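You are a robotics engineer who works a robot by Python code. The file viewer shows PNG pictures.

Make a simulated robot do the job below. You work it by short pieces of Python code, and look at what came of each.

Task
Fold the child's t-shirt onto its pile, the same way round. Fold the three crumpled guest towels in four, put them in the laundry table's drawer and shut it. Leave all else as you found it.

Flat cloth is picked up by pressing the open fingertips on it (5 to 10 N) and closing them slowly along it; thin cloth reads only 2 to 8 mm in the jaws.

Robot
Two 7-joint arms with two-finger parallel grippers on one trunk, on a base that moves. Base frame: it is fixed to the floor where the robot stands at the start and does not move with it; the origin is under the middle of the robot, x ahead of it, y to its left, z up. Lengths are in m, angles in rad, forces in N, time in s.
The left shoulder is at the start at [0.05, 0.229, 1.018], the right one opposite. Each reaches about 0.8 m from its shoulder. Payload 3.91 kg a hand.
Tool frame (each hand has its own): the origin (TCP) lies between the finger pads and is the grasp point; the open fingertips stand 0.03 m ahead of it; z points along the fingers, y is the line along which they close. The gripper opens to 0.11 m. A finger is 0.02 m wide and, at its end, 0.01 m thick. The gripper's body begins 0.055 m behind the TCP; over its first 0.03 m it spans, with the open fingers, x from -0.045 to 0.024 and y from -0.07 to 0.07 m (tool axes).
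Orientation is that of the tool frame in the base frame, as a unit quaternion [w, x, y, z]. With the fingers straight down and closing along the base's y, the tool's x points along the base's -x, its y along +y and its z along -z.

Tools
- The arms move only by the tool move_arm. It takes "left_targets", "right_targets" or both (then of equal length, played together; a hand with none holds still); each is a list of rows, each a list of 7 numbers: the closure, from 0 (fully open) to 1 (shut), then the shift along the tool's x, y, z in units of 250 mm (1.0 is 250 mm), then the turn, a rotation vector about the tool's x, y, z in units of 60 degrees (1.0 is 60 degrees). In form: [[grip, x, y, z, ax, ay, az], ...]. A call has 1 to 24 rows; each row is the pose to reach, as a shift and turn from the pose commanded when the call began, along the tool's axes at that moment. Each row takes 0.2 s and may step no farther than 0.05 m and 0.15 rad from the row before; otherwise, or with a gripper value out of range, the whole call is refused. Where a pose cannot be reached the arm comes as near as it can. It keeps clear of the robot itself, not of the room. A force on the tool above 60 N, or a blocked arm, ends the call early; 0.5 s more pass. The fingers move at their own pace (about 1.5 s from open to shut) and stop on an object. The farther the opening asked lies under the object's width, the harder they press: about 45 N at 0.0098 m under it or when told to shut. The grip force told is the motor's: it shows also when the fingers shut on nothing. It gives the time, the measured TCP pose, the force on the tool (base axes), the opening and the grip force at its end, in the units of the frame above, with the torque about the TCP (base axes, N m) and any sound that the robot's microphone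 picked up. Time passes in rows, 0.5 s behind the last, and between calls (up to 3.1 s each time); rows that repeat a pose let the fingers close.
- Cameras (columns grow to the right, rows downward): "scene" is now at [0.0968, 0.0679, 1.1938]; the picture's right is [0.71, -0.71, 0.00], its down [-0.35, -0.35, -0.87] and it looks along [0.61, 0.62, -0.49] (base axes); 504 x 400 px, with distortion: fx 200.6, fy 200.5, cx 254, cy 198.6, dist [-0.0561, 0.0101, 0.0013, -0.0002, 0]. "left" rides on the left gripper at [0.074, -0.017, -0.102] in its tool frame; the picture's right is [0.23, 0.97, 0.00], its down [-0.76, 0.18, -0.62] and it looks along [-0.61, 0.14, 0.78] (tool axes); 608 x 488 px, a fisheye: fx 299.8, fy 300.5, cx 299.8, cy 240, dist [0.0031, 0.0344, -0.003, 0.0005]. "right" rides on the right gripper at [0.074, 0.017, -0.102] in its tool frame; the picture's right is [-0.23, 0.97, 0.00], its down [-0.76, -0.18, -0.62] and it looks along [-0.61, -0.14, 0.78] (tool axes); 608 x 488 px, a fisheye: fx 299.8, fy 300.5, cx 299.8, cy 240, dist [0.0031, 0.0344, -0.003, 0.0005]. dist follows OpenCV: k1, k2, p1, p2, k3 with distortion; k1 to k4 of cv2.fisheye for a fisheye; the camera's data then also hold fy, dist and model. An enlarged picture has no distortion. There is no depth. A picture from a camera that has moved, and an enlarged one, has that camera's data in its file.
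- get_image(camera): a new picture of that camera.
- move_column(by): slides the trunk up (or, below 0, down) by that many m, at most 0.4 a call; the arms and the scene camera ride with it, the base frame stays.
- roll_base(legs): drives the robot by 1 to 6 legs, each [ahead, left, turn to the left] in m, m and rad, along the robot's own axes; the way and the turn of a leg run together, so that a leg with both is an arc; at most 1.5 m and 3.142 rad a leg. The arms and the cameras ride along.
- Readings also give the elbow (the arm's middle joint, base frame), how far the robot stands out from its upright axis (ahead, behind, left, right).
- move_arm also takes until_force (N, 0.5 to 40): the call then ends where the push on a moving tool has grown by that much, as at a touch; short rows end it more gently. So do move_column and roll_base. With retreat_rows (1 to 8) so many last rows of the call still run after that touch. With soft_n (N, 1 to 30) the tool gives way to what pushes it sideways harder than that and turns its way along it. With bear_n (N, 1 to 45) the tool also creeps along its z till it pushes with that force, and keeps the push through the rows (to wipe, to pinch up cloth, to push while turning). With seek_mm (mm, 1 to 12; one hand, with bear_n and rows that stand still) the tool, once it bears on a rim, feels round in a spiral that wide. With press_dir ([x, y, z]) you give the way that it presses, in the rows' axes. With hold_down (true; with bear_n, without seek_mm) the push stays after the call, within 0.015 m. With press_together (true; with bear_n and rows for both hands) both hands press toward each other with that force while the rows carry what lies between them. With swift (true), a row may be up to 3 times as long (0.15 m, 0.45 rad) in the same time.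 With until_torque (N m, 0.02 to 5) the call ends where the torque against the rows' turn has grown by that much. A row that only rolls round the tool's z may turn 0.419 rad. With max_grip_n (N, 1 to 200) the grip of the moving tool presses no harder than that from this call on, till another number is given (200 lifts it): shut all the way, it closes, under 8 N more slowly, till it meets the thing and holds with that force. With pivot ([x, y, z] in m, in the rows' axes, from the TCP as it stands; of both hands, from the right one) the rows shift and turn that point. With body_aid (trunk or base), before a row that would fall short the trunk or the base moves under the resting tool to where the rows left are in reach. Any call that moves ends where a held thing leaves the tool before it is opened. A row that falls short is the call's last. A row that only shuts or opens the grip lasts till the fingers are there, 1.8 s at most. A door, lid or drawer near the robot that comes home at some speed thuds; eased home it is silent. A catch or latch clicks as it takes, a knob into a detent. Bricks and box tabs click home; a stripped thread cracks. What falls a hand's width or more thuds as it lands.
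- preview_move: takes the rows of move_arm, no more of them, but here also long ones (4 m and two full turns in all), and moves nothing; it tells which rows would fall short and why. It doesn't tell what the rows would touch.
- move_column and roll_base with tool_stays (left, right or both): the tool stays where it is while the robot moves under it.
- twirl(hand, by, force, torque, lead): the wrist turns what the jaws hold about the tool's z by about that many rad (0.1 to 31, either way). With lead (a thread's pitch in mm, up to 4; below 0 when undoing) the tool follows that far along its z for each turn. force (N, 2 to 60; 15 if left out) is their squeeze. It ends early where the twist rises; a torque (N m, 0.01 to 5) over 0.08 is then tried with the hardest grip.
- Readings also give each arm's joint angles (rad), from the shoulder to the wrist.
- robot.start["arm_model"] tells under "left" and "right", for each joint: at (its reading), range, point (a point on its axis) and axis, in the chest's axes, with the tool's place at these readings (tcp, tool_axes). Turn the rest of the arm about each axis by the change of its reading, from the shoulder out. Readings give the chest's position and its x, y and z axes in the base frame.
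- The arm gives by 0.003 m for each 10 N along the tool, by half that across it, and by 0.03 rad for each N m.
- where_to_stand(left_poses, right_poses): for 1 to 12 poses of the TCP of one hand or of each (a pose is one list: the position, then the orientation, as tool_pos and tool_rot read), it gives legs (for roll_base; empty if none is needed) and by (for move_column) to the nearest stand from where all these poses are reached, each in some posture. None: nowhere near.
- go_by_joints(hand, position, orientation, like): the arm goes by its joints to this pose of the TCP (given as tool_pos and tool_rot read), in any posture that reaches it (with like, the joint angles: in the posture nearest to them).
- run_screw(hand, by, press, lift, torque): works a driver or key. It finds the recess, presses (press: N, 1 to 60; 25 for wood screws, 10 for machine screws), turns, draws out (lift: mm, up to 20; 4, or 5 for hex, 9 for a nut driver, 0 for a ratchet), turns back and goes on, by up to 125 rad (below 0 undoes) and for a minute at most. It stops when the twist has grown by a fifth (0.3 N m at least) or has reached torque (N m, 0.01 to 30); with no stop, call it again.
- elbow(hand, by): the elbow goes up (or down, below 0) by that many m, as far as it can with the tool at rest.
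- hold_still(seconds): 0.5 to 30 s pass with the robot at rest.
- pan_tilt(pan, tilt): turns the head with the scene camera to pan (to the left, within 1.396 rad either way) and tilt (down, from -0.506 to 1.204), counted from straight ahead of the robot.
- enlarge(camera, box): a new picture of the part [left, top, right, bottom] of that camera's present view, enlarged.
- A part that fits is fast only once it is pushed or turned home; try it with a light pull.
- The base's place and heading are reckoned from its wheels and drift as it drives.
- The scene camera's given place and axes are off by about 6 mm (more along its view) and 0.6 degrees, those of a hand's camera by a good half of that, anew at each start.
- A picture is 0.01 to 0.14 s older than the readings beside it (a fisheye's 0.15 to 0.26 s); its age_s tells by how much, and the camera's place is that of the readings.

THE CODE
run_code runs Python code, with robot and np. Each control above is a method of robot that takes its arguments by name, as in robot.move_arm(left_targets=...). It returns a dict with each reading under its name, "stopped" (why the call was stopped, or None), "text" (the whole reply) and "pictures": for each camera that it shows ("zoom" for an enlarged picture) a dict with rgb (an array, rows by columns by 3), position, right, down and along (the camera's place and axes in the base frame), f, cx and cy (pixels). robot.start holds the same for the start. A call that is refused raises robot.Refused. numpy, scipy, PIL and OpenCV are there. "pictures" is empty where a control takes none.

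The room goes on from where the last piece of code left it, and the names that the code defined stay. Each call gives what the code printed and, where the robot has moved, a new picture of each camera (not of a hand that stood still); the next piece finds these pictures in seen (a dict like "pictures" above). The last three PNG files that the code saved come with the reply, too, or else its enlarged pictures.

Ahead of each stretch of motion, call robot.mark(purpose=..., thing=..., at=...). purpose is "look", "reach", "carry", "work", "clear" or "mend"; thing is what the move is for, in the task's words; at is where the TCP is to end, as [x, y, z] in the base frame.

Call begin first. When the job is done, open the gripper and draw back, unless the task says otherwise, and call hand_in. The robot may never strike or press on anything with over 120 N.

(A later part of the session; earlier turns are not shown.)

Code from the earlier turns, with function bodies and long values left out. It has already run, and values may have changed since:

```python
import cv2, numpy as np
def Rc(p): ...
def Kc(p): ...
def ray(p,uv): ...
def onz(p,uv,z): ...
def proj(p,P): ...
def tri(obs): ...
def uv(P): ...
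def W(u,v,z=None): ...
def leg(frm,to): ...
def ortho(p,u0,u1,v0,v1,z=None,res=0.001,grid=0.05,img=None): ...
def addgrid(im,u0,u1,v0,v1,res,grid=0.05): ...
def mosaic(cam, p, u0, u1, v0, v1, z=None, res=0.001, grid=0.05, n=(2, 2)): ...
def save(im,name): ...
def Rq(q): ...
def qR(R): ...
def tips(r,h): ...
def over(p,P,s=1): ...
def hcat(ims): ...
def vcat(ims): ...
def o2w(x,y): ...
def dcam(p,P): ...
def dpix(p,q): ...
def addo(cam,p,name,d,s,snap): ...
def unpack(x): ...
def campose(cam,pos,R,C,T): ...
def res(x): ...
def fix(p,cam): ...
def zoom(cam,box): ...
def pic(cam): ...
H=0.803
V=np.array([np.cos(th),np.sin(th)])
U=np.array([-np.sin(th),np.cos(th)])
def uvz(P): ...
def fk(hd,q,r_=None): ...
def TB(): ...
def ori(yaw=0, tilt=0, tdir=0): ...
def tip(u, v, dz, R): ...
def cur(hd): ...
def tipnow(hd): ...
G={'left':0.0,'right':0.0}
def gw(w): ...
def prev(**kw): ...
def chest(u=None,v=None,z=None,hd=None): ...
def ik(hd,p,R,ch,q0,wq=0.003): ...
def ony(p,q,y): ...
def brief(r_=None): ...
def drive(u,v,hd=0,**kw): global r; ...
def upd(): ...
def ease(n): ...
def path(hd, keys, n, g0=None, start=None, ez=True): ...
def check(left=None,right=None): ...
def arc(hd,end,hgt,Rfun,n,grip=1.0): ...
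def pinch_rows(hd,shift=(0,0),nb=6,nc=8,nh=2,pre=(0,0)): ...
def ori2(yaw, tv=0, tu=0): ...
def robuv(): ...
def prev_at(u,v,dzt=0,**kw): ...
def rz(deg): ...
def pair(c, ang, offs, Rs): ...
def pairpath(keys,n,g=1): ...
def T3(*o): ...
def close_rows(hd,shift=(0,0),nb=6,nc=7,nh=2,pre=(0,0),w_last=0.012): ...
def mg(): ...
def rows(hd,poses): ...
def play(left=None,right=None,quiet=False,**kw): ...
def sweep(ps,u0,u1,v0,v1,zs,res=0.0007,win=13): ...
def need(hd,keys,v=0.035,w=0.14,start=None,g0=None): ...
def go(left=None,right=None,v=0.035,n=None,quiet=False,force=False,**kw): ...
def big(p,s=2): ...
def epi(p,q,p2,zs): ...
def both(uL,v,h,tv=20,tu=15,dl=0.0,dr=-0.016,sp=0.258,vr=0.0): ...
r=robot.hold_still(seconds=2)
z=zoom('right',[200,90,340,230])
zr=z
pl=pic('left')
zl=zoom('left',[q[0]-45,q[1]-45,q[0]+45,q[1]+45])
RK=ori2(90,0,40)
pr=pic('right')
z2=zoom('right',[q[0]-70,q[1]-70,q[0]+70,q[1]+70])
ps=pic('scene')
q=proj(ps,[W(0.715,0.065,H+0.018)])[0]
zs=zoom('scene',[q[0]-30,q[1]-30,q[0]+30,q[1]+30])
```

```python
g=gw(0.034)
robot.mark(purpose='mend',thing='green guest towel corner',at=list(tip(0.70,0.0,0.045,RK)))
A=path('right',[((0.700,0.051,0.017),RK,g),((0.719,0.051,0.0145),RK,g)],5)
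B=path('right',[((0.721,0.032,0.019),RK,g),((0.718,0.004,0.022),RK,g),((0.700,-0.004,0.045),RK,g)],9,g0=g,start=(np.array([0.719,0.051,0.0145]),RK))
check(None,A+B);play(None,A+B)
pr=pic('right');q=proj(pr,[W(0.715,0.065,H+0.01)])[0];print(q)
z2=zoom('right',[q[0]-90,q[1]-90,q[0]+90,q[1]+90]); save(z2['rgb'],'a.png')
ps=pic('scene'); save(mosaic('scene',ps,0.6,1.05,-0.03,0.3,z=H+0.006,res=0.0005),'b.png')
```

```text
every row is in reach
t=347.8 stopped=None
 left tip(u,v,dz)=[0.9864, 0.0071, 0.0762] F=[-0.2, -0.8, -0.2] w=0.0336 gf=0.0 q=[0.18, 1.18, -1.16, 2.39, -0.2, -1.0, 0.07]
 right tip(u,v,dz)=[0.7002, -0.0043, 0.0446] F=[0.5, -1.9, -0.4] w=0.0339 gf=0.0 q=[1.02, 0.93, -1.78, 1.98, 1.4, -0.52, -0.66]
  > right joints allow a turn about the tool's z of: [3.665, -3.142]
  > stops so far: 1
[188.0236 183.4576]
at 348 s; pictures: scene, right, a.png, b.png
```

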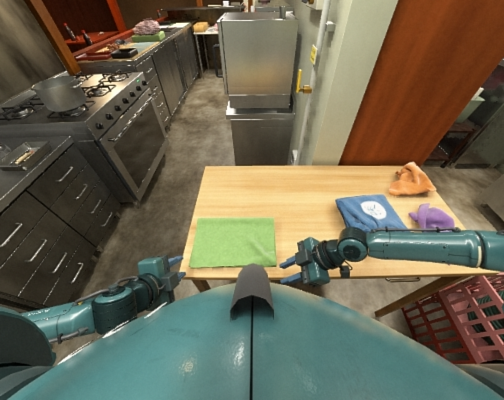

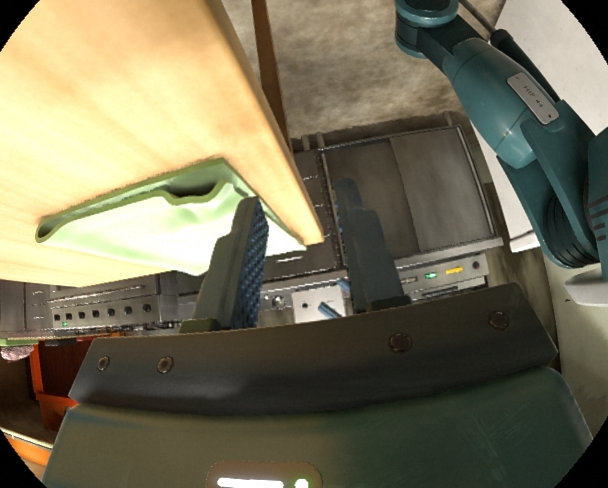

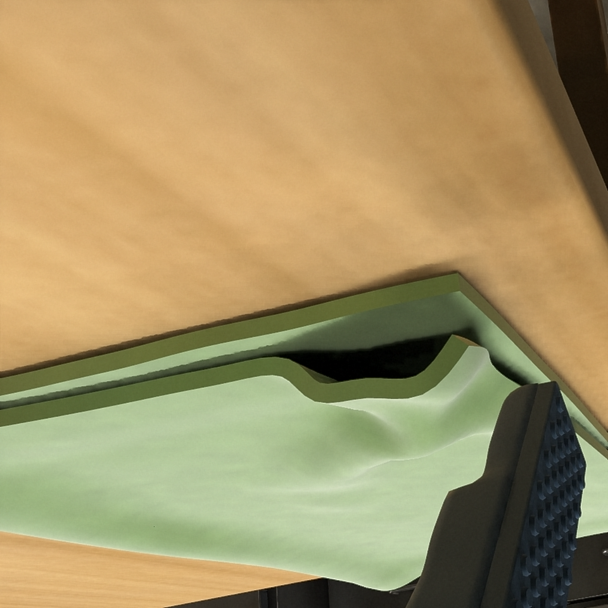

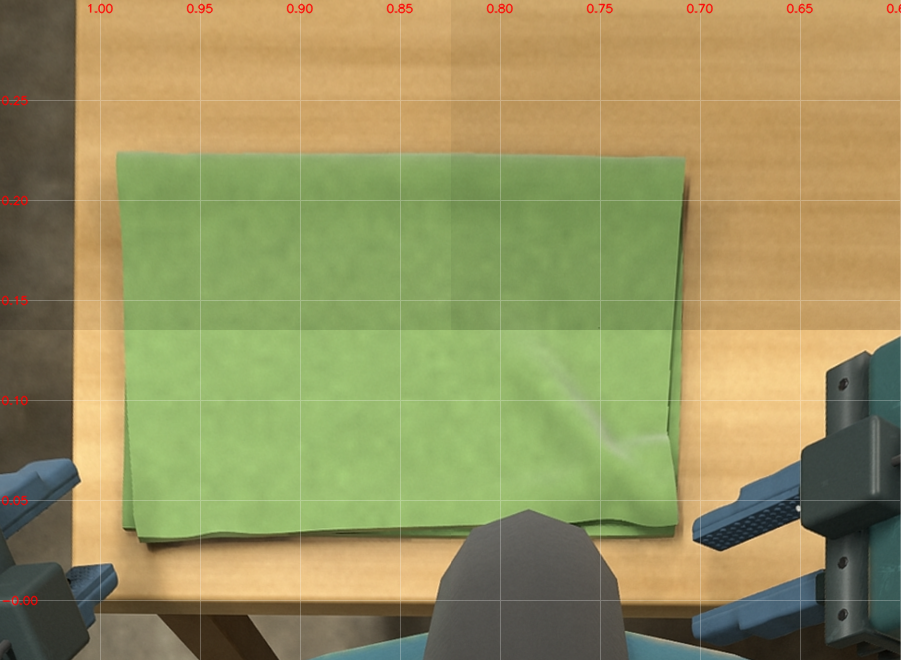

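```python
import numpy as np
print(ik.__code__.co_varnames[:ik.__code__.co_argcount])
def poses(v,yaw,tu0=0,tu1=-35):
    return [((0.735,v,0.06),ori2(yaw,0,tu0)),((0.735,v,0.0),ori2(yaw,0,tu0)),((0.85,v,0.11),ori2(yaw,0,(tu0+tu1)/2)),((0.95,v,0.02),ori2(yaw,0,tu1)),((1.01,v,0.02),ori2(yaw,0,tu1))]
for tu1 in (0,-25):
  print('tu1',tu1)
  print('L far/R near');prev_at(0.78,-0.327,0,left=poses(0.195,-179,0,tu1),right=poses(0.06,0,0,tu1))
  print('L near/R far');prev_at(0.78,-0.327,0,left=poses(0.06,0,0,tu1),right=poses(0.195,179,0,tu1))
print(r.keys())
```

```text
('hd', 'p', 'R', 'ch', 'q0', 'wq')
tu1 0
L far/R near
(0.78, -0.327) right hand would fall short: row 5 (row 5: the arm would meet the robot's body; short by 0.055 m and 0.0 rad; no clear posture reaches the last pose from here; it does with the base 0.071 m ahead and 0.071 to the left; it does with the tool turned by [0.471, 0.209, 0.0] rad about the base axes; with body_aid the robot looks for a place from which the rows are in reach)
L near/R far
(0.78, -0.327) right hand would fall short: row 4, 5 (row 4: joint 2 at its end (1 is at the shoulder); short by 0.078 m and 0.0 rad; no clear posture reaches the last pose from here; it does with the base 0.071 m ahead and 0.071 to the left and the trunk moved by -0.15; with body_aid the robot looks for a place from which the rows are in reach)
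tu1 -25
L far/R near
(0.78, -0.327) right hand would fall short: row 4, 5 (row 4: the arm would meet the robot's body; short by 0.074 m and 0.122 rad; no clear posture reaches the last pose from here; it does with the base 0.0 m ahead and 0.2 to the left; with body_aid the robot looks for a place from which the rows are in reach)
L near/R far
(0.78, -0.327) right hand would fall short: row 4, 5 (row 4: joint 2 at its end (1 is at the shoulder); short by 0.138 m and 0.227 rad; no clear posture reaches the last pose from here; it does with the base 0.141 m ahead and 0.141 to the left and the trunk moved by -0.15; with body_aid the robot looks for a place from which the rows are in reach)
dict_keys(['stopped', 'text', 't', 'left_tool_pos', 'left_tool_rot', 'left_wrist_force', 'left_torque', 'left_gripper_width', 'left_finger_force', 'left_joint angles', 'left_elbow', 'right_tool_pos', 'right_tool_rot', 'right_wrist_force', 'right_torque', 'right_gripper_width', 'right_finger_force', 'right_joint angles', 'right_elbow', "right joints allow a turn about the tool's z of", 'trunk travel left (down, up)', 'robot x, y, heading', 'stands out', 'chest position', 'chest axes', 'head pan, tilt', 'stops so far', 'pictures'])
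at 348 s; pictures: scene
```

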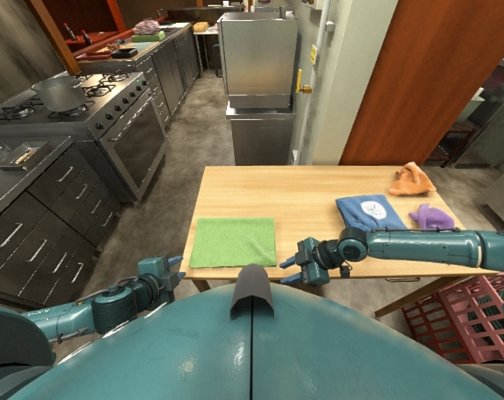

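```python
for (u,v) in [(0.86,-0.327),(0.90,-0.327)]:
  for tu0,tu1 in ((0,0),(10,10),(0,-15)):
    print('--',u,v,'tu',tu0,tu1)
    print('L far/R near');prev_at(u,v,0,left=poses(0.195,-179,tu0,tu1),right=poses(0.06,0,tu0,tu1))
    print('L near/R far');prev_at(u,v,0,left=poses(0.06,0,tu0,tu1),right=poses(0.195,179,tu0,tu1))
```

```text
-- 0.86 -0.327 tu 0 0
L far/R near
(0.86, -0.327) left hand would fall short: row 1, 2 (row 1: joint 2 at its end (1 is at the shoulder); short by 0.009 m and 0.035 rad; another posture of the arm reaches the last pose; with body_aid the robot looks for a place from which the rows are in reach)
L near/R far
(0.86, -0.327) right hand would fall short: row 5 (row 5: joint 2 at its end (1 is at the shoulder); short by 0.061 m and 0.0 rad; no clear posture reaches the last pose from here; it does with the base 0.071 m ahead and 0.071 to the left; it does with the tool turned by [0.489, -0.192, 0.0] rad about the base axes; with body_aid the robot looks for a place from which the rows are in reach)
-- 0.86 -0.327 tu 10 10
L far/R near
(0.86, -0.327) left hand would fall short: row 1, 2, 3 (row 1: joint 2 at its end (1 is at the shoulder); short by 0.029 m and 0.122 rad; another posture of the arm reaches the last pose; with body_aid the robot looks for a place from which the rows are in reach)
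L near/R far
(0.86, -0.327) right hand would fall short: row 5 (row 5: joint 2 at its end (1 is at the shoulder); short by 0.028 m and 0.0 rad; the last pose is in reach with the trunk moved by -0.1 m; with body_aid the robot looks for a place from which the rows are in reach)
-- 0.86 -0.327 tu 0 -15
L far/R near
(0.86, -0.327) left hand would fall short: row 1, 2 (row 1: joint 2 at its end (1 is at the shoulder); short by 0.009 m and 0.035 rad; another posture of the arm reaches the last pose; with body_aid the robot looks for a place from which the rows are in reach)
right hand would fall short: row 5 (row 5: joint 2 at its end (1 is at the shoulder); short by 0.03 m and 0.0 rad; no clear posture reaches the last pose from here; it does with the base 0.071 m ahead and 0.071 to the left; it does with the tool turned by [0.244, 0.105, 0.0] rad about the base axes; with body_aid the robot looks for a place from which the rows are in reach)
L near/R far
(0.86, -0.327) right hand would fall short: row 4, 5 (row 4: joint 2 at its end (1 is at the shoulder); short by 0.048 m and 0.052 rad; no clear posture reaches the last pose from here; it does with the base 0.071 m ahead and 0.071 to the left and the trunk moved by -0.15; with body_aid the robot looks for a place from which the rows are in reach)
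-- 0.9 -0.327 tu 0 0
L far/R near
(0.9, -0.327) left hand would fall short: row 1, 2, 3 (row 1: joint 2 at its end (1 is at the shoulder); short by 0.031 m and 0.122 rad; another posture of the arm reaches the last pose; with body_aid the robot looks for a place from which the rows are in reach)
L near/R far
(0.9, -0.327) right hand would fall short: row 5 (row 5: joint 2 at its end (1 is at the shoulder); short by 0.021 m and 0.0 rad; the last pose is in reach with the trunk moved by -0.05 m; with body_aid the robot looks for a place from which the rows are in reach)
-- 0.9 -0.327 tu 10 10
L far/R near
(0.9, -0.327) left hand would fall short: row 1, 2, 3 (row 1: joint 2 at its end (1 is at the shoulder); short by 0.052 m and 0.209 rad; another posture of the arm reaches the last pose; with body_aid the robot looks for a place from which the rows are in reach)
L near/R far
(0.9, -0.327) left hand would fall short: row 1, 2 (row 1: the arm would meet the robot's body; short by 0.019 m and 0.087 rad; another posture of the arm reaches the last pose; with body_aid the robot looks for a place from which the rows are in reach)
-- 0.9 -0.327 tu 0 -15
L far/R near
(0.9, -0.327) left hand would fall short: row 1, 2, 3 (row 1: joint 2 at its end (1 is at the shoulder); short by 0.031 m and 0.122 rad; another posture of the arm reaches the last pose; with body_aid the robot looks for a place from which the rows are in reach)
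L near/R far
(0.9, -0.327) right hand would fall short: row 4, 5 (row 4: joint 2 at its end (1 is at the shoulder); short by 0.019 m and 0.017 rad; no clear posture reaches the last pose from here; it does with the base 0.071 m ahead and 0.071 to the left; with body_aid the robot looks for a place from which the rows are in reach)
at 348 s; pictures: scene
```

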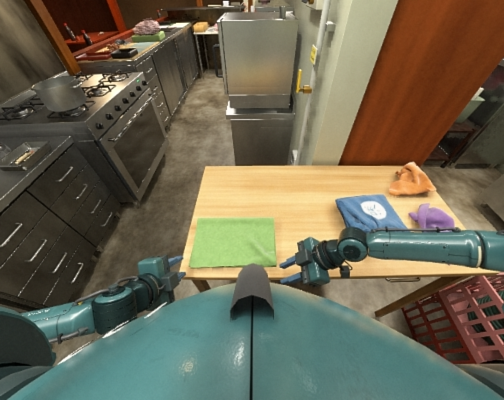

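```python
def poses(v,yaw,tu0=0,tu1=0,tv=0):
    return [((0.735,v,0.06),ori2(yaw,tv,tu0)),((0.735,v,0.0),ori2(yaw,tv,tu0)),((0.85,v,0.11),ori2(yaw,tv,(tu0+tu1)/2)),((0.95,v,0.02),ori2(yaw,tv,tu1)),((1.015,v,0.02),ori2(yaw,tv,tu1))]
for (u,v,dz) in [(0.845,-0.327,0),(0.845,-0.327,-0.06),(0.86,-0.327,-0.06),(0.86,-0.36,-0.06)]:
    print('--',u,v,dz)
    print('L far/R near');prev_at(u,v,dz,left=poses(0.195,-179,0,0),right=poses(0.06,0,0,0))
    print('L far/R near tu');prev_at(u,v,dz,left=poses(0.195,-179,0,0),right=poses(0.06,0,0,10))
print(r['left_joint angles'],r['right_joint angles'])
for j in robot.start['arm_model']['left']['joints'] if 'joints' in robot.start['arm_model']['left'] else []: print(j['range'])
```

```text
-- 0.845 -0.327 0
L far/R near
(0.845, -0.327) left hand would fall short: row 2 (row 2: joint 2 at its end (1 is at the shoulder); short by 0.06 m and 0.0 rad; another posture of the arm reaches the last pose; with body_aid the robot looks for a place from which the rows are in reach)
L far/R near tu
(0.845, -0.327) left hand would fall short: row 2 (row 2: joint 2 at its end (1 is at the shoulder); short by 0.06 m and 0.0 rad; another posture of the arm reaches the last pose; with body_aid the robot looks for a place from which the rows are in reach)
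-- 0.845 -0.327 -0.06
L far/R near
(0.845, -0.327) every row is in reach
L far/R near tu
(0.845, -0.327) every row is in reach
-- 0.86 -0.327 -0.06
L far/R near
(0.86, -0.327) left hand would fall short: row 2 (row 2: joint 2 at its end (1 is at the shoulder); short by 0.04 m and 0.0 rad; another posture of the arm reaches the last pose; with body_aid the robot looks for a place from which the rows are in reach)
L far/R near tu
(0.86, -0.327) left hand would fall short: row 2 (row 2: joint 2 at its end (1 is at the shoulder); short by 0.04 m and 0.0 rad; another posture of the arm reaches the last pose; with body_aid the robot looks for a place from which the rows are in reach)
-- 0.86 -0.36 -0.06
L far/R near
(0.86, -0.36) left hand would fall short: row 1, 2, 3 (row 1: joint 2 at its end (1 is at the shoulder); short by 0.017 m and 0.07 rad; another posture of the arm reaches the last pose; with body_aid the robot looks for a place from which the rows are in reach)
L far/R near tu
(0.86, -0.36) left hand would fall short: row 1, 2, 3 (row 1: joint 2 at its end (1 is at the shoulder); short by 0.017 m and 0.07 rad; another posture of the arm reaches the last pose; with body_aid the robot looks for a place from which the rows are in reach)
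[0.178, 1.185, -1.162, 2.389, -0.195, -0.997, 0.066] [1.021, 0.93, -1.785, 1.984, 1.405, -0.518, -0.658]
at 348 s; pictures: scene
```

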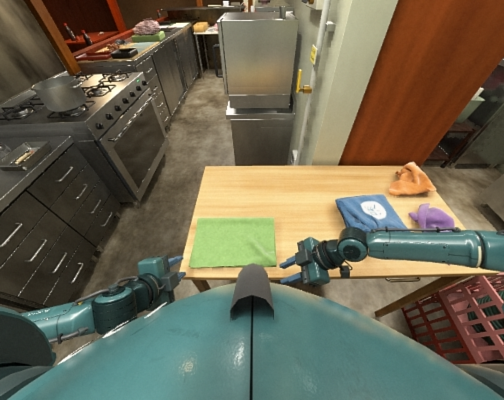

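```python
prev_at(0.84,-0.31,-0.08,left=poses(0.195,-179,0,0),right=poses(0.06,0,0,0))
ru=robuv();du=0.84-ru[0];dv=-0.31-ru[1];print(du,dv)
RFar=ori2(-179.9,0,0);RNear=ori2(0,0,0);g=gw(0.04)
robot.mark(purpose='reach',thing='green guest towel',at=list(tip(0.738,0.195,0.05,RFar)))
ok=go(left=[((0.88,0.12,0.13),ori2(-125,20,-8),g),((0.738-du,0.195-dv,0.13),RFar,g)],right=[((0.738-du,0.06-dv,0.13),RNear,g)],v=0.04)
print(ok)
```

```text
(0.84, -0.31) every row is in reach
0.0602371493419116 0.017095394269547592
t=351.7 stopped=None
 left tip(u,v,dz)=[0.6783, 0.1779, 0.128] F=[-0.1, -0.2, 0.2] w=0.0395 gf=0.0 q=[1.24, -0.21, -1.37, 0.83, 1.16, -1.55, -2.12]
 right tip(u,v,dz)=[0.6779, 0.0428, 0.1305] F=[-0.1, 0.0, 0.5] w=0.0403 gf=0.1 q=[1.14, 0.61, -1.45, 2.01, 1.2, -1.6, 1.37]
  > left joints allow a turn about the tool's z of: [0.873, -5.236]
  > right joints allow a turn about the tool's z of: [1.745, -4.363]
  > stops so far: 1
True
at 352 s; pictures: scene, right, left
```

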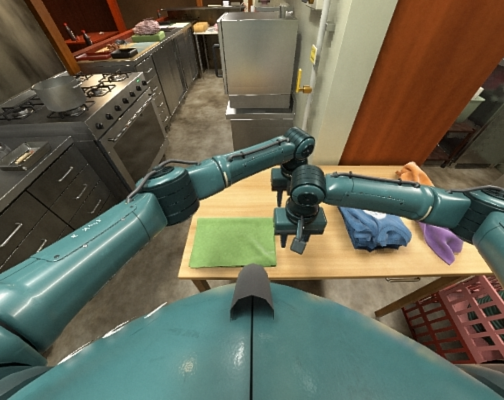

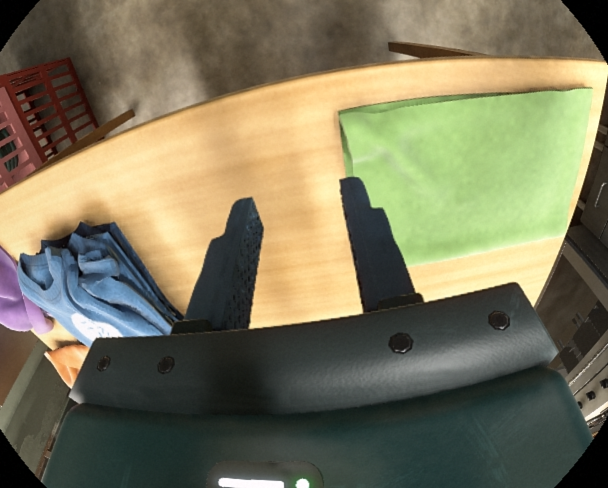

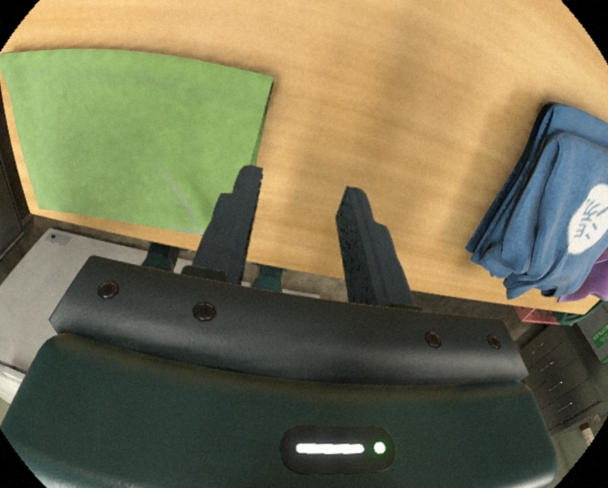

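```python
drive(0.84,-0.31)
r=robot.move_column(by=-0.08);brief()
pl=pic('left');pr=pic('right')
a=mosaic('left',pl,0.66,0.86,0.08,0.27,z=H+0.008,res=0.0004,n=(1,1));b=mosaic('right',pr,0.66,0.86,-0.02,0.17,z=H+0.006,res=0.0004,n=(1,1))
save(hcat([a,b]),'a.png')
```

```text
robot [[ 0.8379 -0.3113]] 0.004633916184610454 None
t=354.7 stopped=None
 left tip(u,v,dz)=[0.7394, 0.1955, 0.0489] F=[0.7, -0.1, 0.1] w=0.0395 gf=0.1 q=[1.24, -0.21, -1.37, 0.83, 1.15, -1.55, -2.12]
 right tip(u,v,dz)=[0.7387, 0.0607, 0.0512] F=[0.0, 0.0, -0.3] w=0.0403 gf=0.1 q=[1.14, 0.61, -1.45, 2.01, 1.2, -1.6, 1.36]
  > stops so far: 1
at 355 s; pictures: scene, right, left, a.png
```

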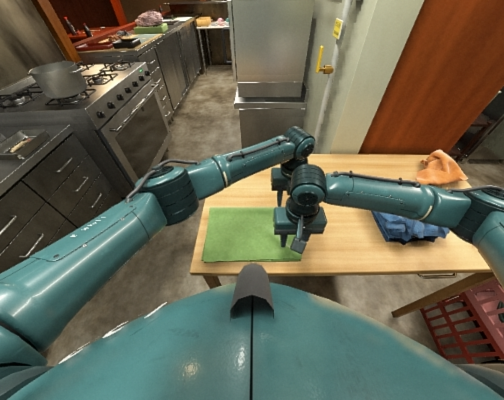

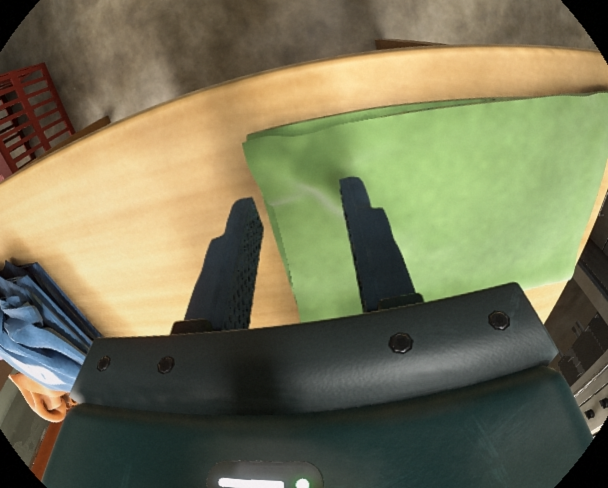

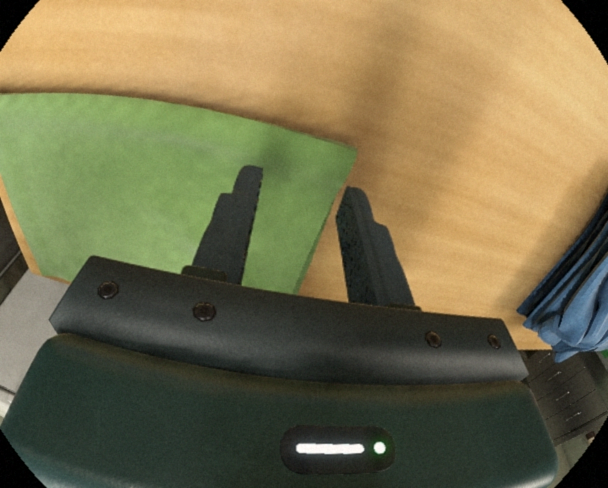

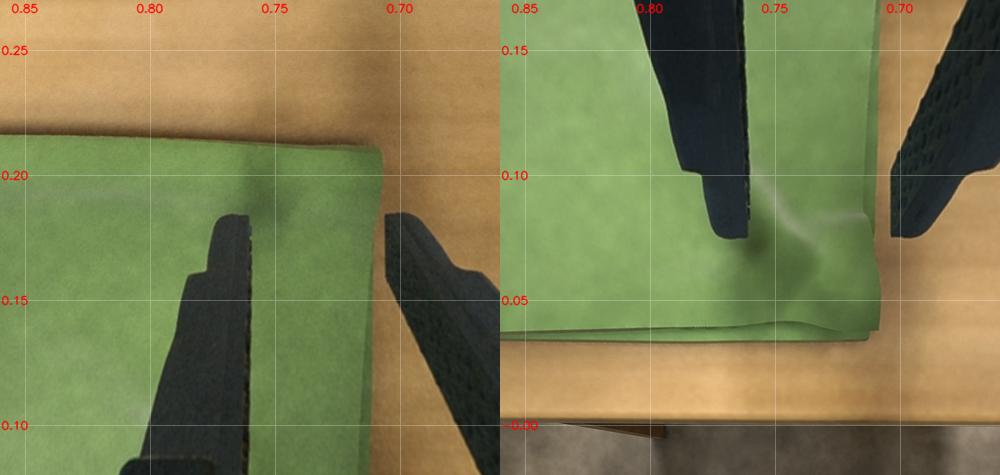

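```python
robot.mark(purpose='reach',thing='green guest towel',at=list(tip(0.738,0.055,0.003,RNear)))
ok=go(left=[((0.737,0.192,0.018),RFar,g)],right=[((0.738,0.055,0.018),RNear,g)],quiet=True)
A=close_rows('left',shift=(0.014,0),nb=5,nc=7,nh=2,w_last=0.014);B=close_rows('right',shift=(0.014,0),nb=5,nc=7,nh=2,w_last=0.014)
play(A,B,bear_n=7)
pl=pic('left');pr=pic('right')
save(hcat([zoom('left',[200,80,400,280])['rgb'],zoom('right',[200,80,400,280])['rgb']]),'a.png')
```

```text
t=359.0 stopped=None
 left tip(u,v,dz)=[0.7493, 0.1912, 0.0041] F=[-1.1, -2.5, 8.3] w=0.0049 gf=44.3 q=[1.16, -0.18, -1.4, 0.83, 1.11, -1.47, -2.14]
 right tip(u,v,dz)=[0.7515, 0.0553, 0.0064] F=[2.2, -1.8, 5.6] w=0.0066 gf=38.7 q=[1.06, 0.56, -1.5, 1.94, 1.09, -1.54, 1.37]
  > left joints allow a turn about the tool's z of: [0.873, -5.236]
  > right joints allow a turn about the tool's z of: [1.92, -4.538]
  > stops so far: 1
at 359 s; pictures: scene, right, left, a.png
```

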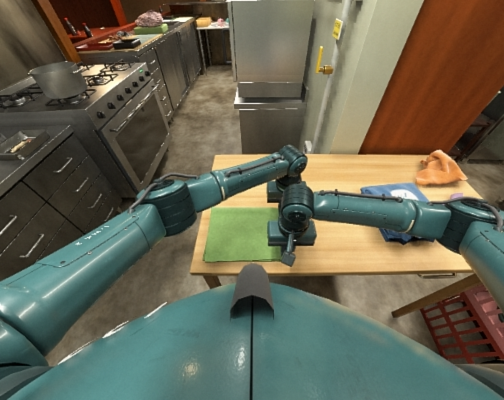

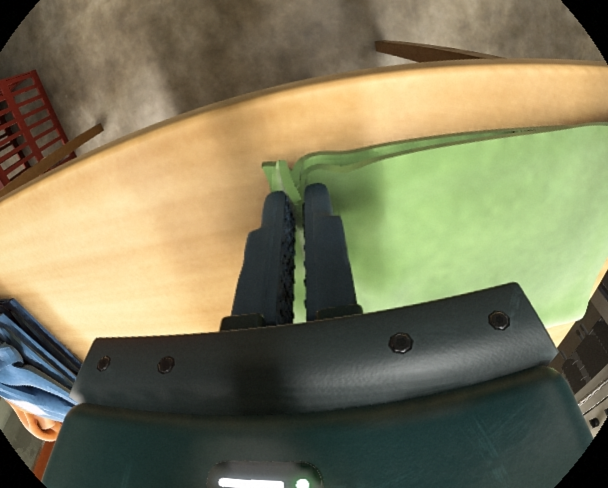

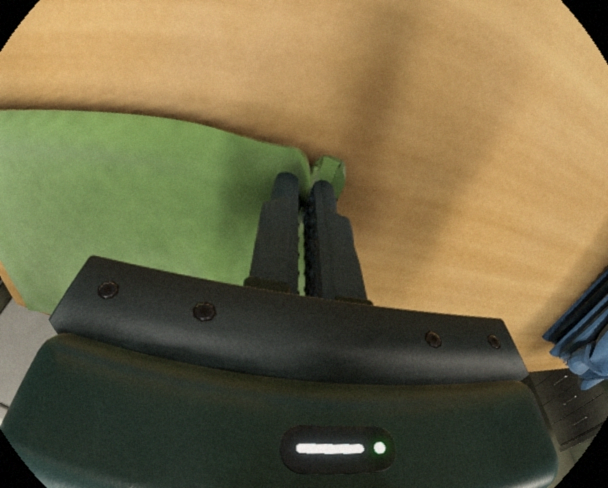

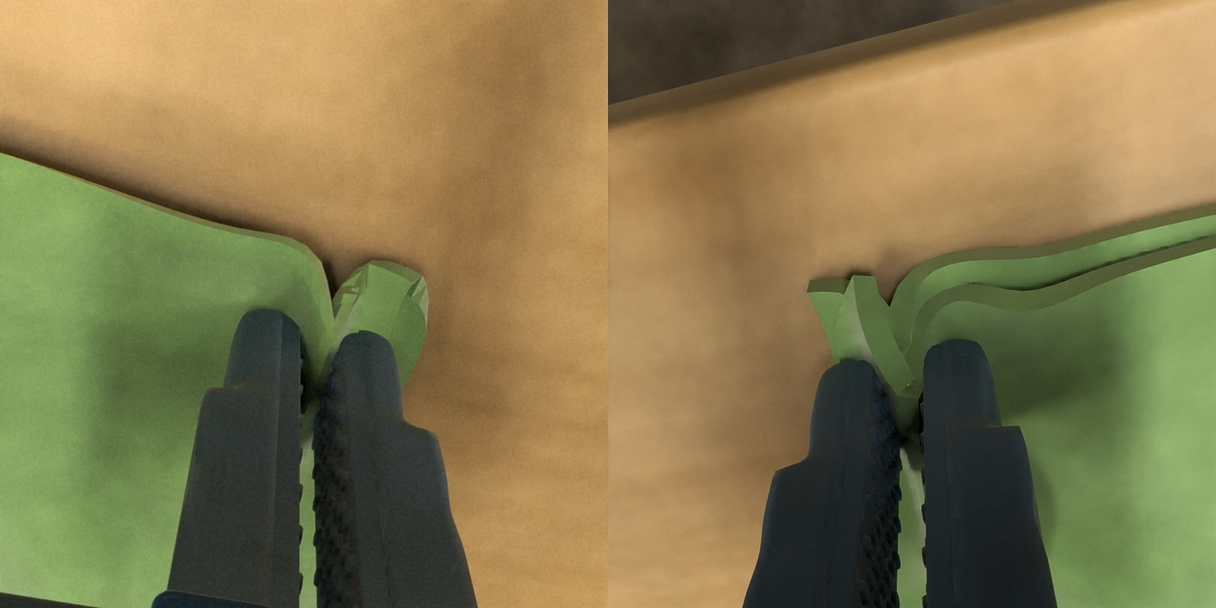

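```python
robot.mark(purpose='work',thing='green guest towel',at=list(tip(0.935,0.055,0.03,RNear)))
A=arc('left',(0.935,0.193,0.032),0.075,lambda t:RFar,18);B=arc('right',(0.937,0.056,0.030),0.075,lambda t:RNear,18)
check(A,B);play(A,B)
pl=pic('left');pr=pic('right')
save(hcat([zoom('left',[160,60,440,340])['rgb'],zoom('right',[160,60,440,340])['rgb']]),'a.png')
a=mosaic('left',pl,0.8,1.02,0.1,0.27,z=H+0.008,res=0.0004,n=(1,1));b=mosaic('right',pr,0.8,1.02,-0.02,0.15,z=H+0.006,res=0.0004,n=(1,1))
save(hcat([a,b]),'b.png')
```

```text
every row is in reach
t=363.1 stopped=None
 left tip(u,v,dz)=[0.9368, 0.1931, 0.0288] F=[-0.8, -0.2, 1.6] w=0.0049 gf=44.0 q=[1.13, 0.4, -1.32, 1.41, 1.16, -1.58, -2.18]
 right tip(u,v,dz)=[0.9378, 0.0555, 0.0286] F=[0.0, 0.7, 1.5] w=0.0066 gf=38.0 q=[1.13, -0.03, -1.51, 1.5, 1.14, -1.6, 1.5]
  > left joints allow a turn about the tool's z of: [0.873, -4.887]
  > right joints allow a turn about the tool's z of: [1.92, -4.538]
  > stops so far: 1
at 363 s; pictures: scene, right, left, a.png, b.png
```

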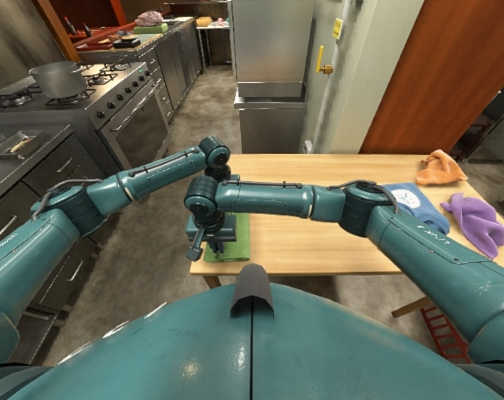

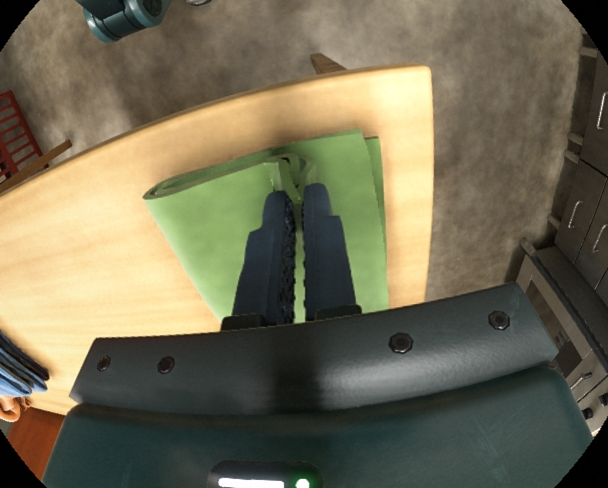

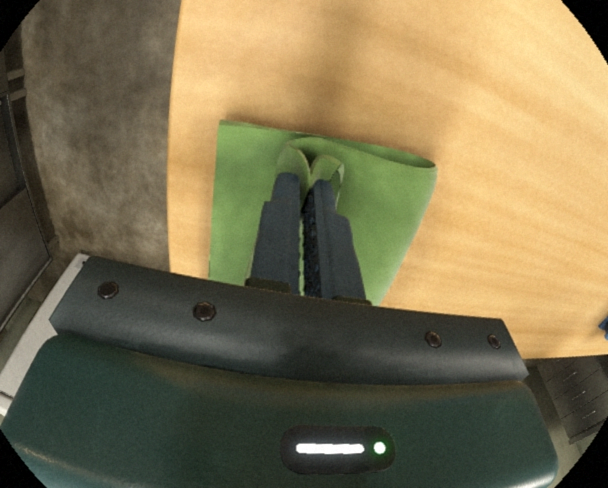

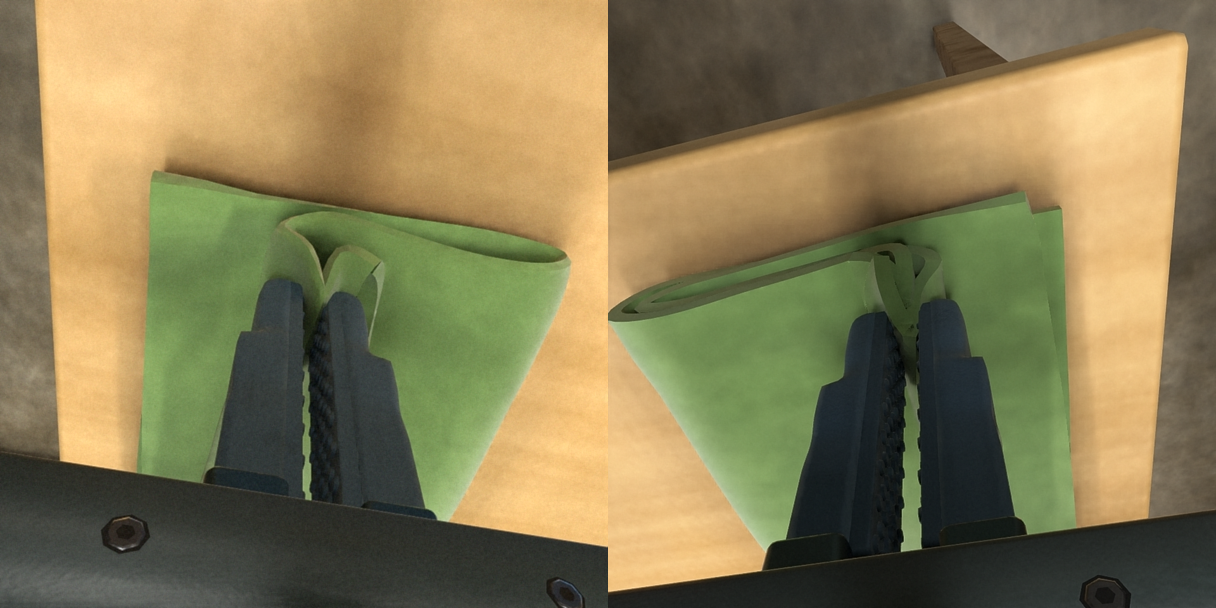

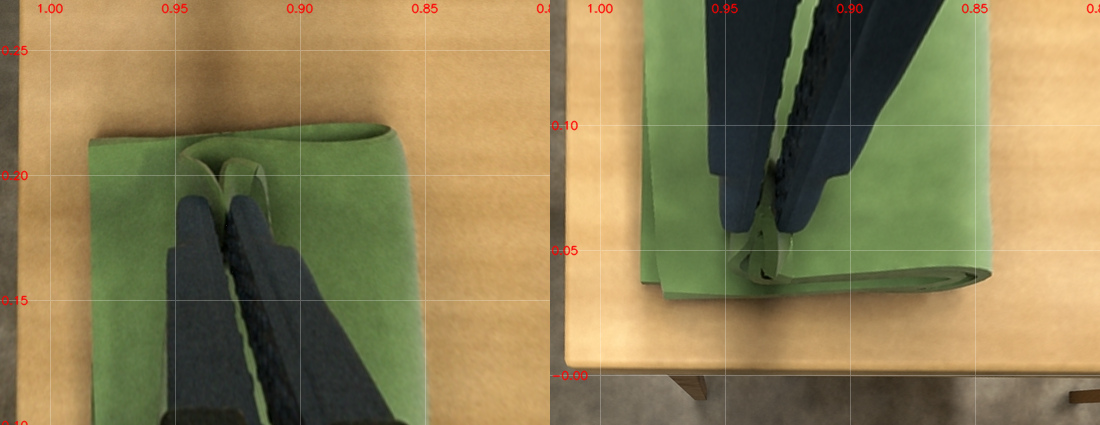

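```python
robot.mark(purpose='work',thing='green guest towel',at=list(tip(1.012,0.056,0.05,RNear)))
def relrows(R,u0,v,z0,w=0.045,brush=0.058,zb=0.022,nopen=5,nbr=8,up=0.035,sg=1):
    out=[(tip(u0,v,z0,R),R,1.0)]
    for i in range(nopen):
        f=(i+1)/nopen;out.append((tip(u0+sg*(w/2-0.003)*f,v,z0+(zb-z0)*f,R),R,1+(gw(w)-1)*f))
    u1=u0+sg*(w/2-0.003);out.append(out[-1])
    for i in range(nbr):
        f=(i+1)/nbr;out.append((tip(u1+sg*brush*f,v,zb,R),R,gw(w)))
    for i in range(2):
        f=(i+1)/2;out.append((tip(u1+sg*(brush+0.002*f),v,zb+up*f,R),R,gw(w)))
    return out
A=[(tip(0.931,0.193,0.029,RFar),RFar,1.0)]+relrows(RFar,0.926,0.193,0.029,brush=0.064);B=[(tip(0.936,0.055,0.029,RNear),RNear,1.0)]+relrows(RNear,0.935,0.055,0.029,brush=0.056)
check(A,B);play(A,B)
pl=pic('left');pr=pic('right')
save(hcat([zoom('left',[240,60,520,340])['rgb'],zoom('right',[90,60,370,340])['rgb']]),'a.png')
a=mosaic('left',pl,0.8,1.02,0.1,0.27,z=H+0.012,res=0.0004,n=(1,1));b=mosaic('right',pr,0.8,1.02,-0.02,0.15,z=H+0.012,res=0.0004,n=(1,1))
save(hcat([a,b]),'b.png')
```

```text
every row is in reach
t=367.4 stopped=None
 left tip(u,v,dz)=[1.0113, 0.1924, 0.0566] F=[0.0, -0.5, -0.3] w=0.0444 gf=0.0 q=[1.14, 0.6, -1.26, 1.52, 1.22, -1.61, -2.28]
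 right tip(u,v,dz)=[1.0128, 0.0548, 0.056] F=[-0.3, -0.3, -0.2] w=0.0448 gf=0.1 q=[1.18, -0.28, -1.48, 1.22, 1.16, -1.62, 1.48]
  > left joints allow a turn about the tool's z of: [0.698, -4.887]
  > right joints allow a turn about the tool's z of: [1.571, -4.538]
  > stops so far: 1
at 367 s; pictures: scene, right, left, a.png, b.png
```

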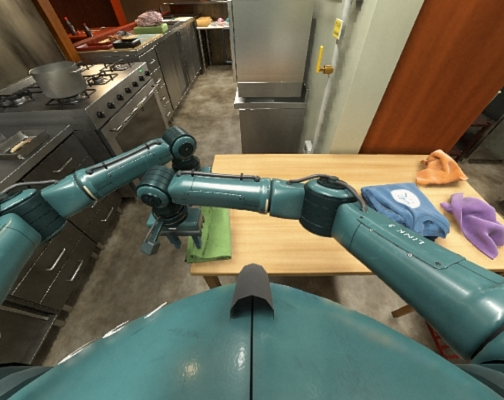

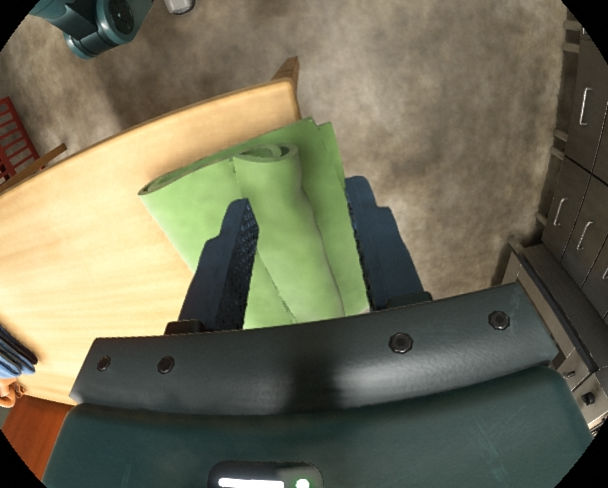

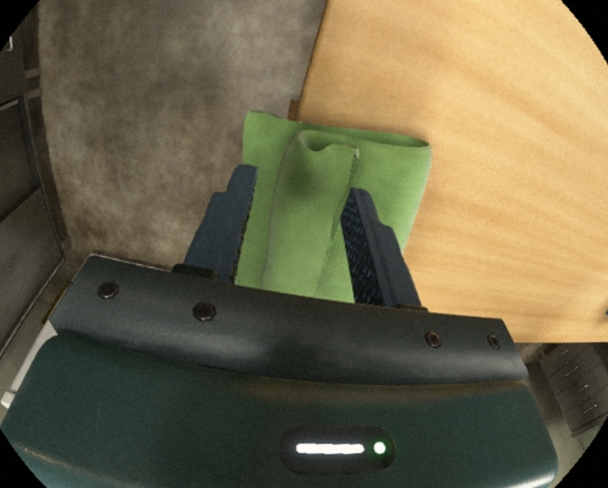

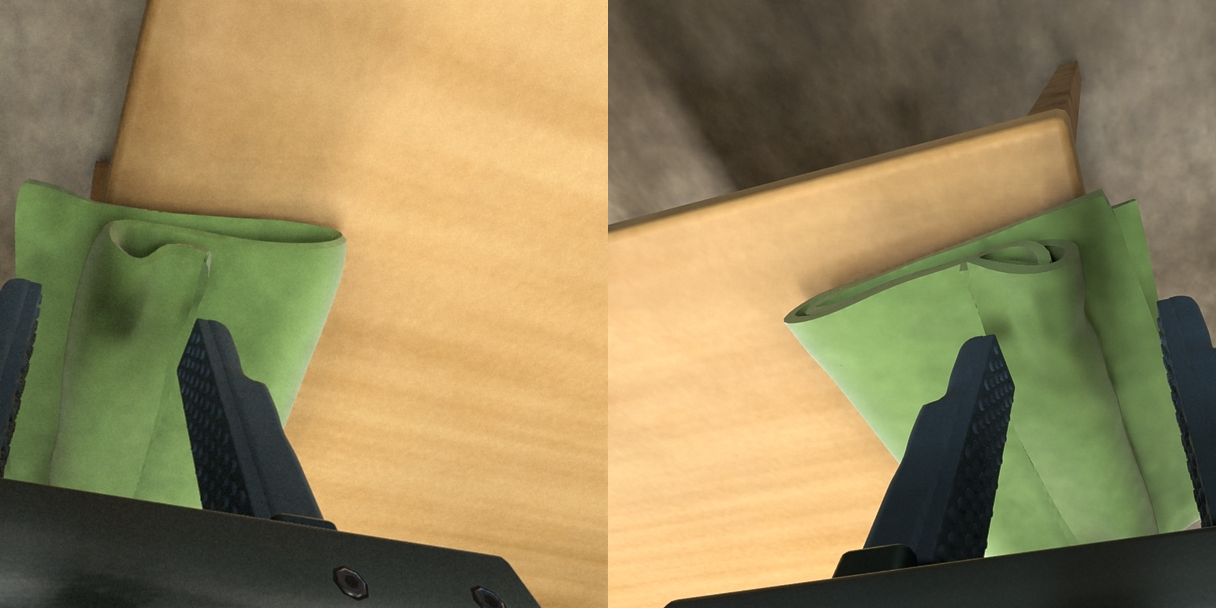

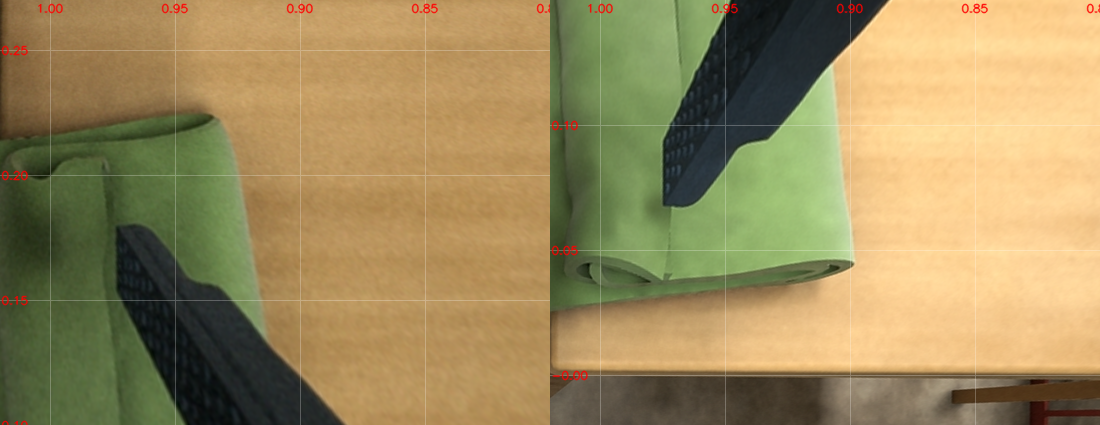

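```python
a=mosaic('left',pl,0.86,1.1,0.08,0.27,z=H+0.012,res=0.0004,n=(1,1));b=mosaic('right',pr,0.86,1.1,-0.02,0.17,z=H+0.012,res=0.0004,n=(1,1))
save(hcat([a,b]),'b.png')
print(uvz(pl['position'])[0]-[0,0,H],uvz(pr['position'])[0]-[0,0,H])
ps=pic('scene');q=proj(ps,[W(0.97,0.1,H+0.01)])[0]
zs=zoom('scene',[q[0]-45,q[1]-45,q[0]+45,q[1]+45]); save(zs['rgb'],'a.png')
```

```text
[1.0291 0.2633 0.1848] [ 1.0306 -0.0184  0.1795]
at 367 s; pictures: b.png, a.png
```

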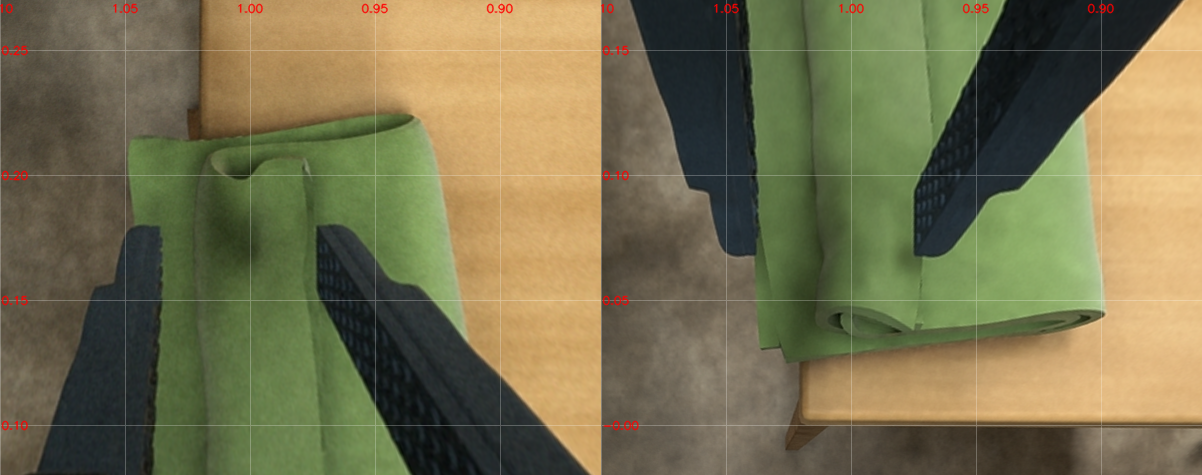

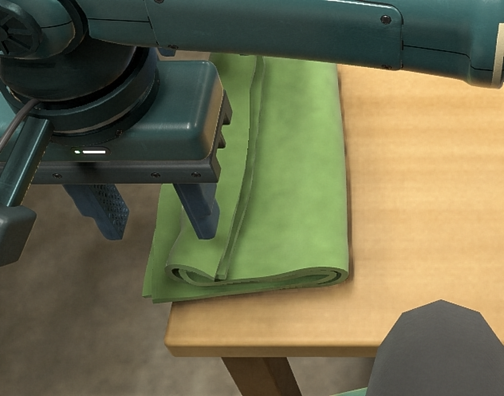

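```python
robot.mark(purpose='mend',thing='green guest towel',at=list(tip(0.905,0.075,0.012,RNear)))
g=gw(0.004)
go(left=[((0.975,0.185,0.048),RFar,gw(0.02)),((0.957,0.185,0.022),RFar,g)],right=[((0.965,0.07,0.048),RNear,gw(0.02)),((0.945,0.072,0.022),RNear,g)],n=6,quiet=True)
def sliderows(hd,d,nb=5,n=9):
    p,R=cur(hd);sh=np.r_[d[0]*U+d[1]*V,0]
    return [(p,R,G[hd])]*nb+[(p+sh*t,R,G[hd]) for t in ease(n)]
play(sliderows('left',(-0.058,0.002)),sliderows('right',(-0.042,0.004)),bear_n=3)
print(r['stands out'])
pl=pic('left');pr=pic('right')
a=mosaic('left',pl,0.82,1.06,0.08,0.27,z=H+0.012,res=0.0004,n=(1,1));b=mosaic('right',pr,0.82,1.06,-0.02,0.17,z=H+0.012,res=0.0004,n=(1,1))
save(hcat([a,b]),'b.png')
```

```text
t=372.4 stopped=None
 left tip(u,v,dz)=[0.899, 0.1871, 0.0136] F=[-0.3, 1.1, 2.2] w=0.0042 gf=0.0 q=[1.1, 0.3, -1.33, 1.35, 1.12, -1.56, -2.14]
 right tip(u,v,dz)=[0.9024, 0.0756, 0.0147] F=[0.0, 0.8, 2.2] w=0.0038 gf=0.0 q=[1.11, 0.07, -1.5, 1.53, 1.1, -1.58, 1.44]
  > left joints allow a turn about the tool's z of: [0.873, -3.665]
  > right joints allow a turn about the tool's z of: [2.094, -4.538]
  > stops so far: 1
[0.6, 0.3, 0.37, 0.3]
at 372 s; pictures: scene, right, left, b.png
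```

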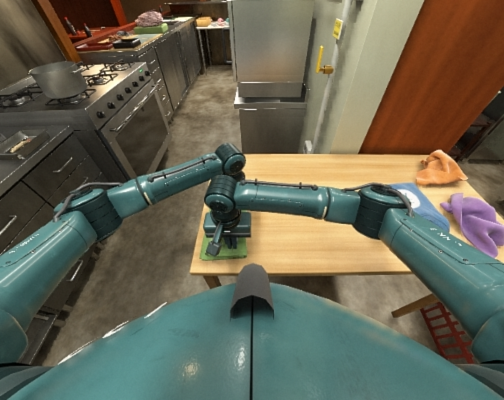

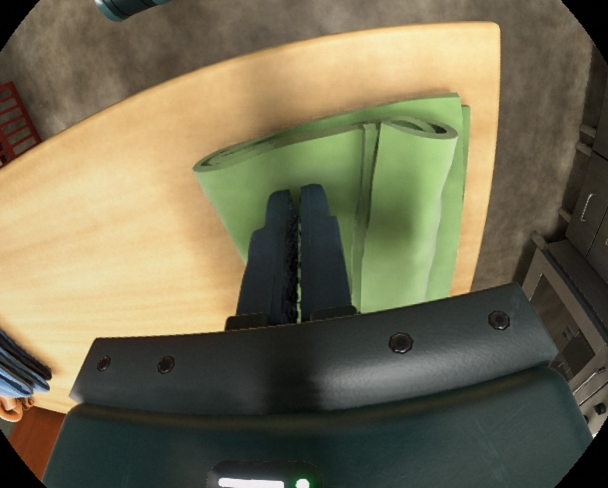

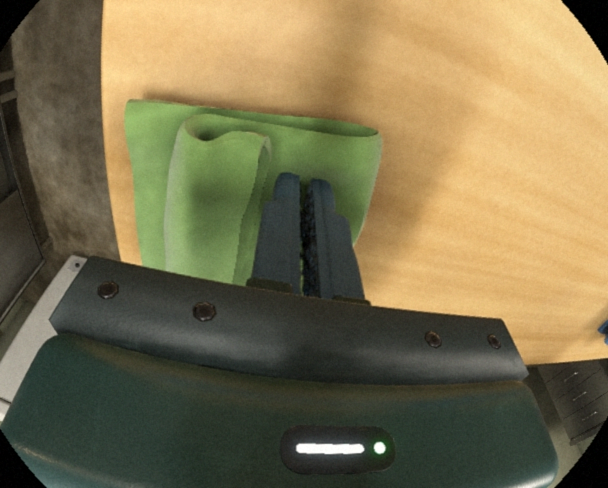

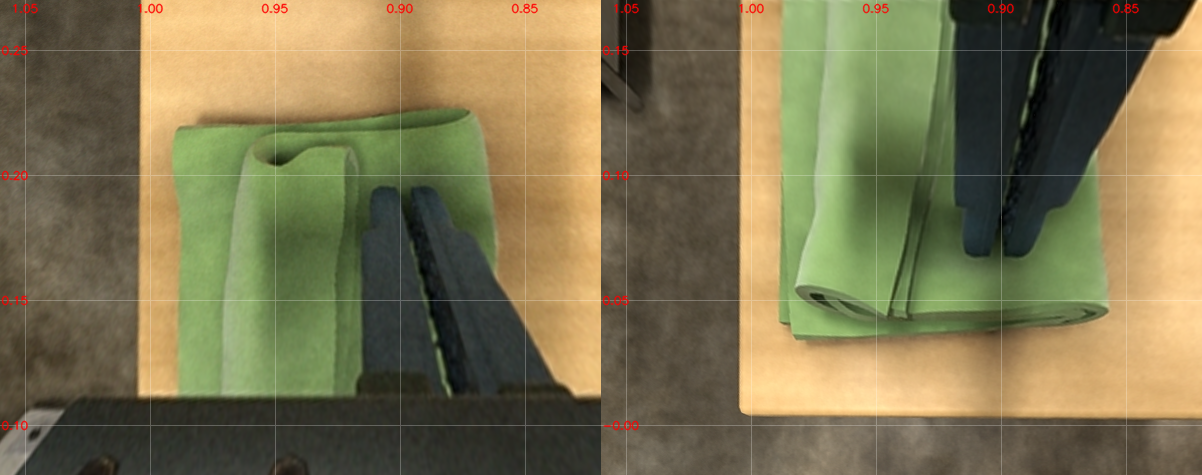

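```python
robot.mark(purpose='mend',thing='green guest towel',at=list(tip(0.947,0.075,0.016,RNear)))
def spread(hd,yaw,w1,n=14,tu=3.0):
    t0=tipnow(hd);w0=r[hd+'_gripper_width'];out=[]
    for i in range(n):
        f=(i+1)/n;w=w0+(w1-w0)*f;a=tu*min(1,3*f);R=ori2(yaw,0,a)
        out.append((tip(t0[0]+(w-w0)/2,t0[1],t0[2]+(w/2+0.005)*np.sin(np.radians(a)),R),R,gw(w)))
    return out+[out[-1]]
A=spread('left',-179.9,0.092);B=spread('right',0,0.098)
check(A,B);play(A,B,bear_n=3)
pl=pic('left');pr=pic('right')
a=mosaic('left',pl,0.82,1.06,0.08,0.27,z=H+0.012,res=0.0004,n=(1,1));b=mosaic('right',pr,0.82,1.06,-0.02,0.17,z=H+0.012,res=0.0004,n=(1,1))
save(hcat([a,b]),'b.png')
```

```text
every row is in reach
t=375.7 stopped=None
 left tip(u,v,dz)=[0.9423, 0.1873, 0.0159] F=[0.3, -1.0, 1.5] w=0.0920 gf=0.1 q=[1.11, 0.39, -1.33, 1.41, 1.12, -1.59, -2.17]
 right tip(u,v,dz)=[0.9495, 0.0756, 0.0158] F=[0.7, -1.3, 2.2] w=0.0976 gf=0.3 q=[1.1, -0.05, -1.48, 1.4, 1.1, -1.55, 1.42]
  > left joints allow a turn about the tool's z of: [0.873, -3.142]
  > right joints allow a turn about the tool's z of: [2.094, -4.363]
  > stops so far: 1
at 376 s; pictures: scene, right, left, b.png
```

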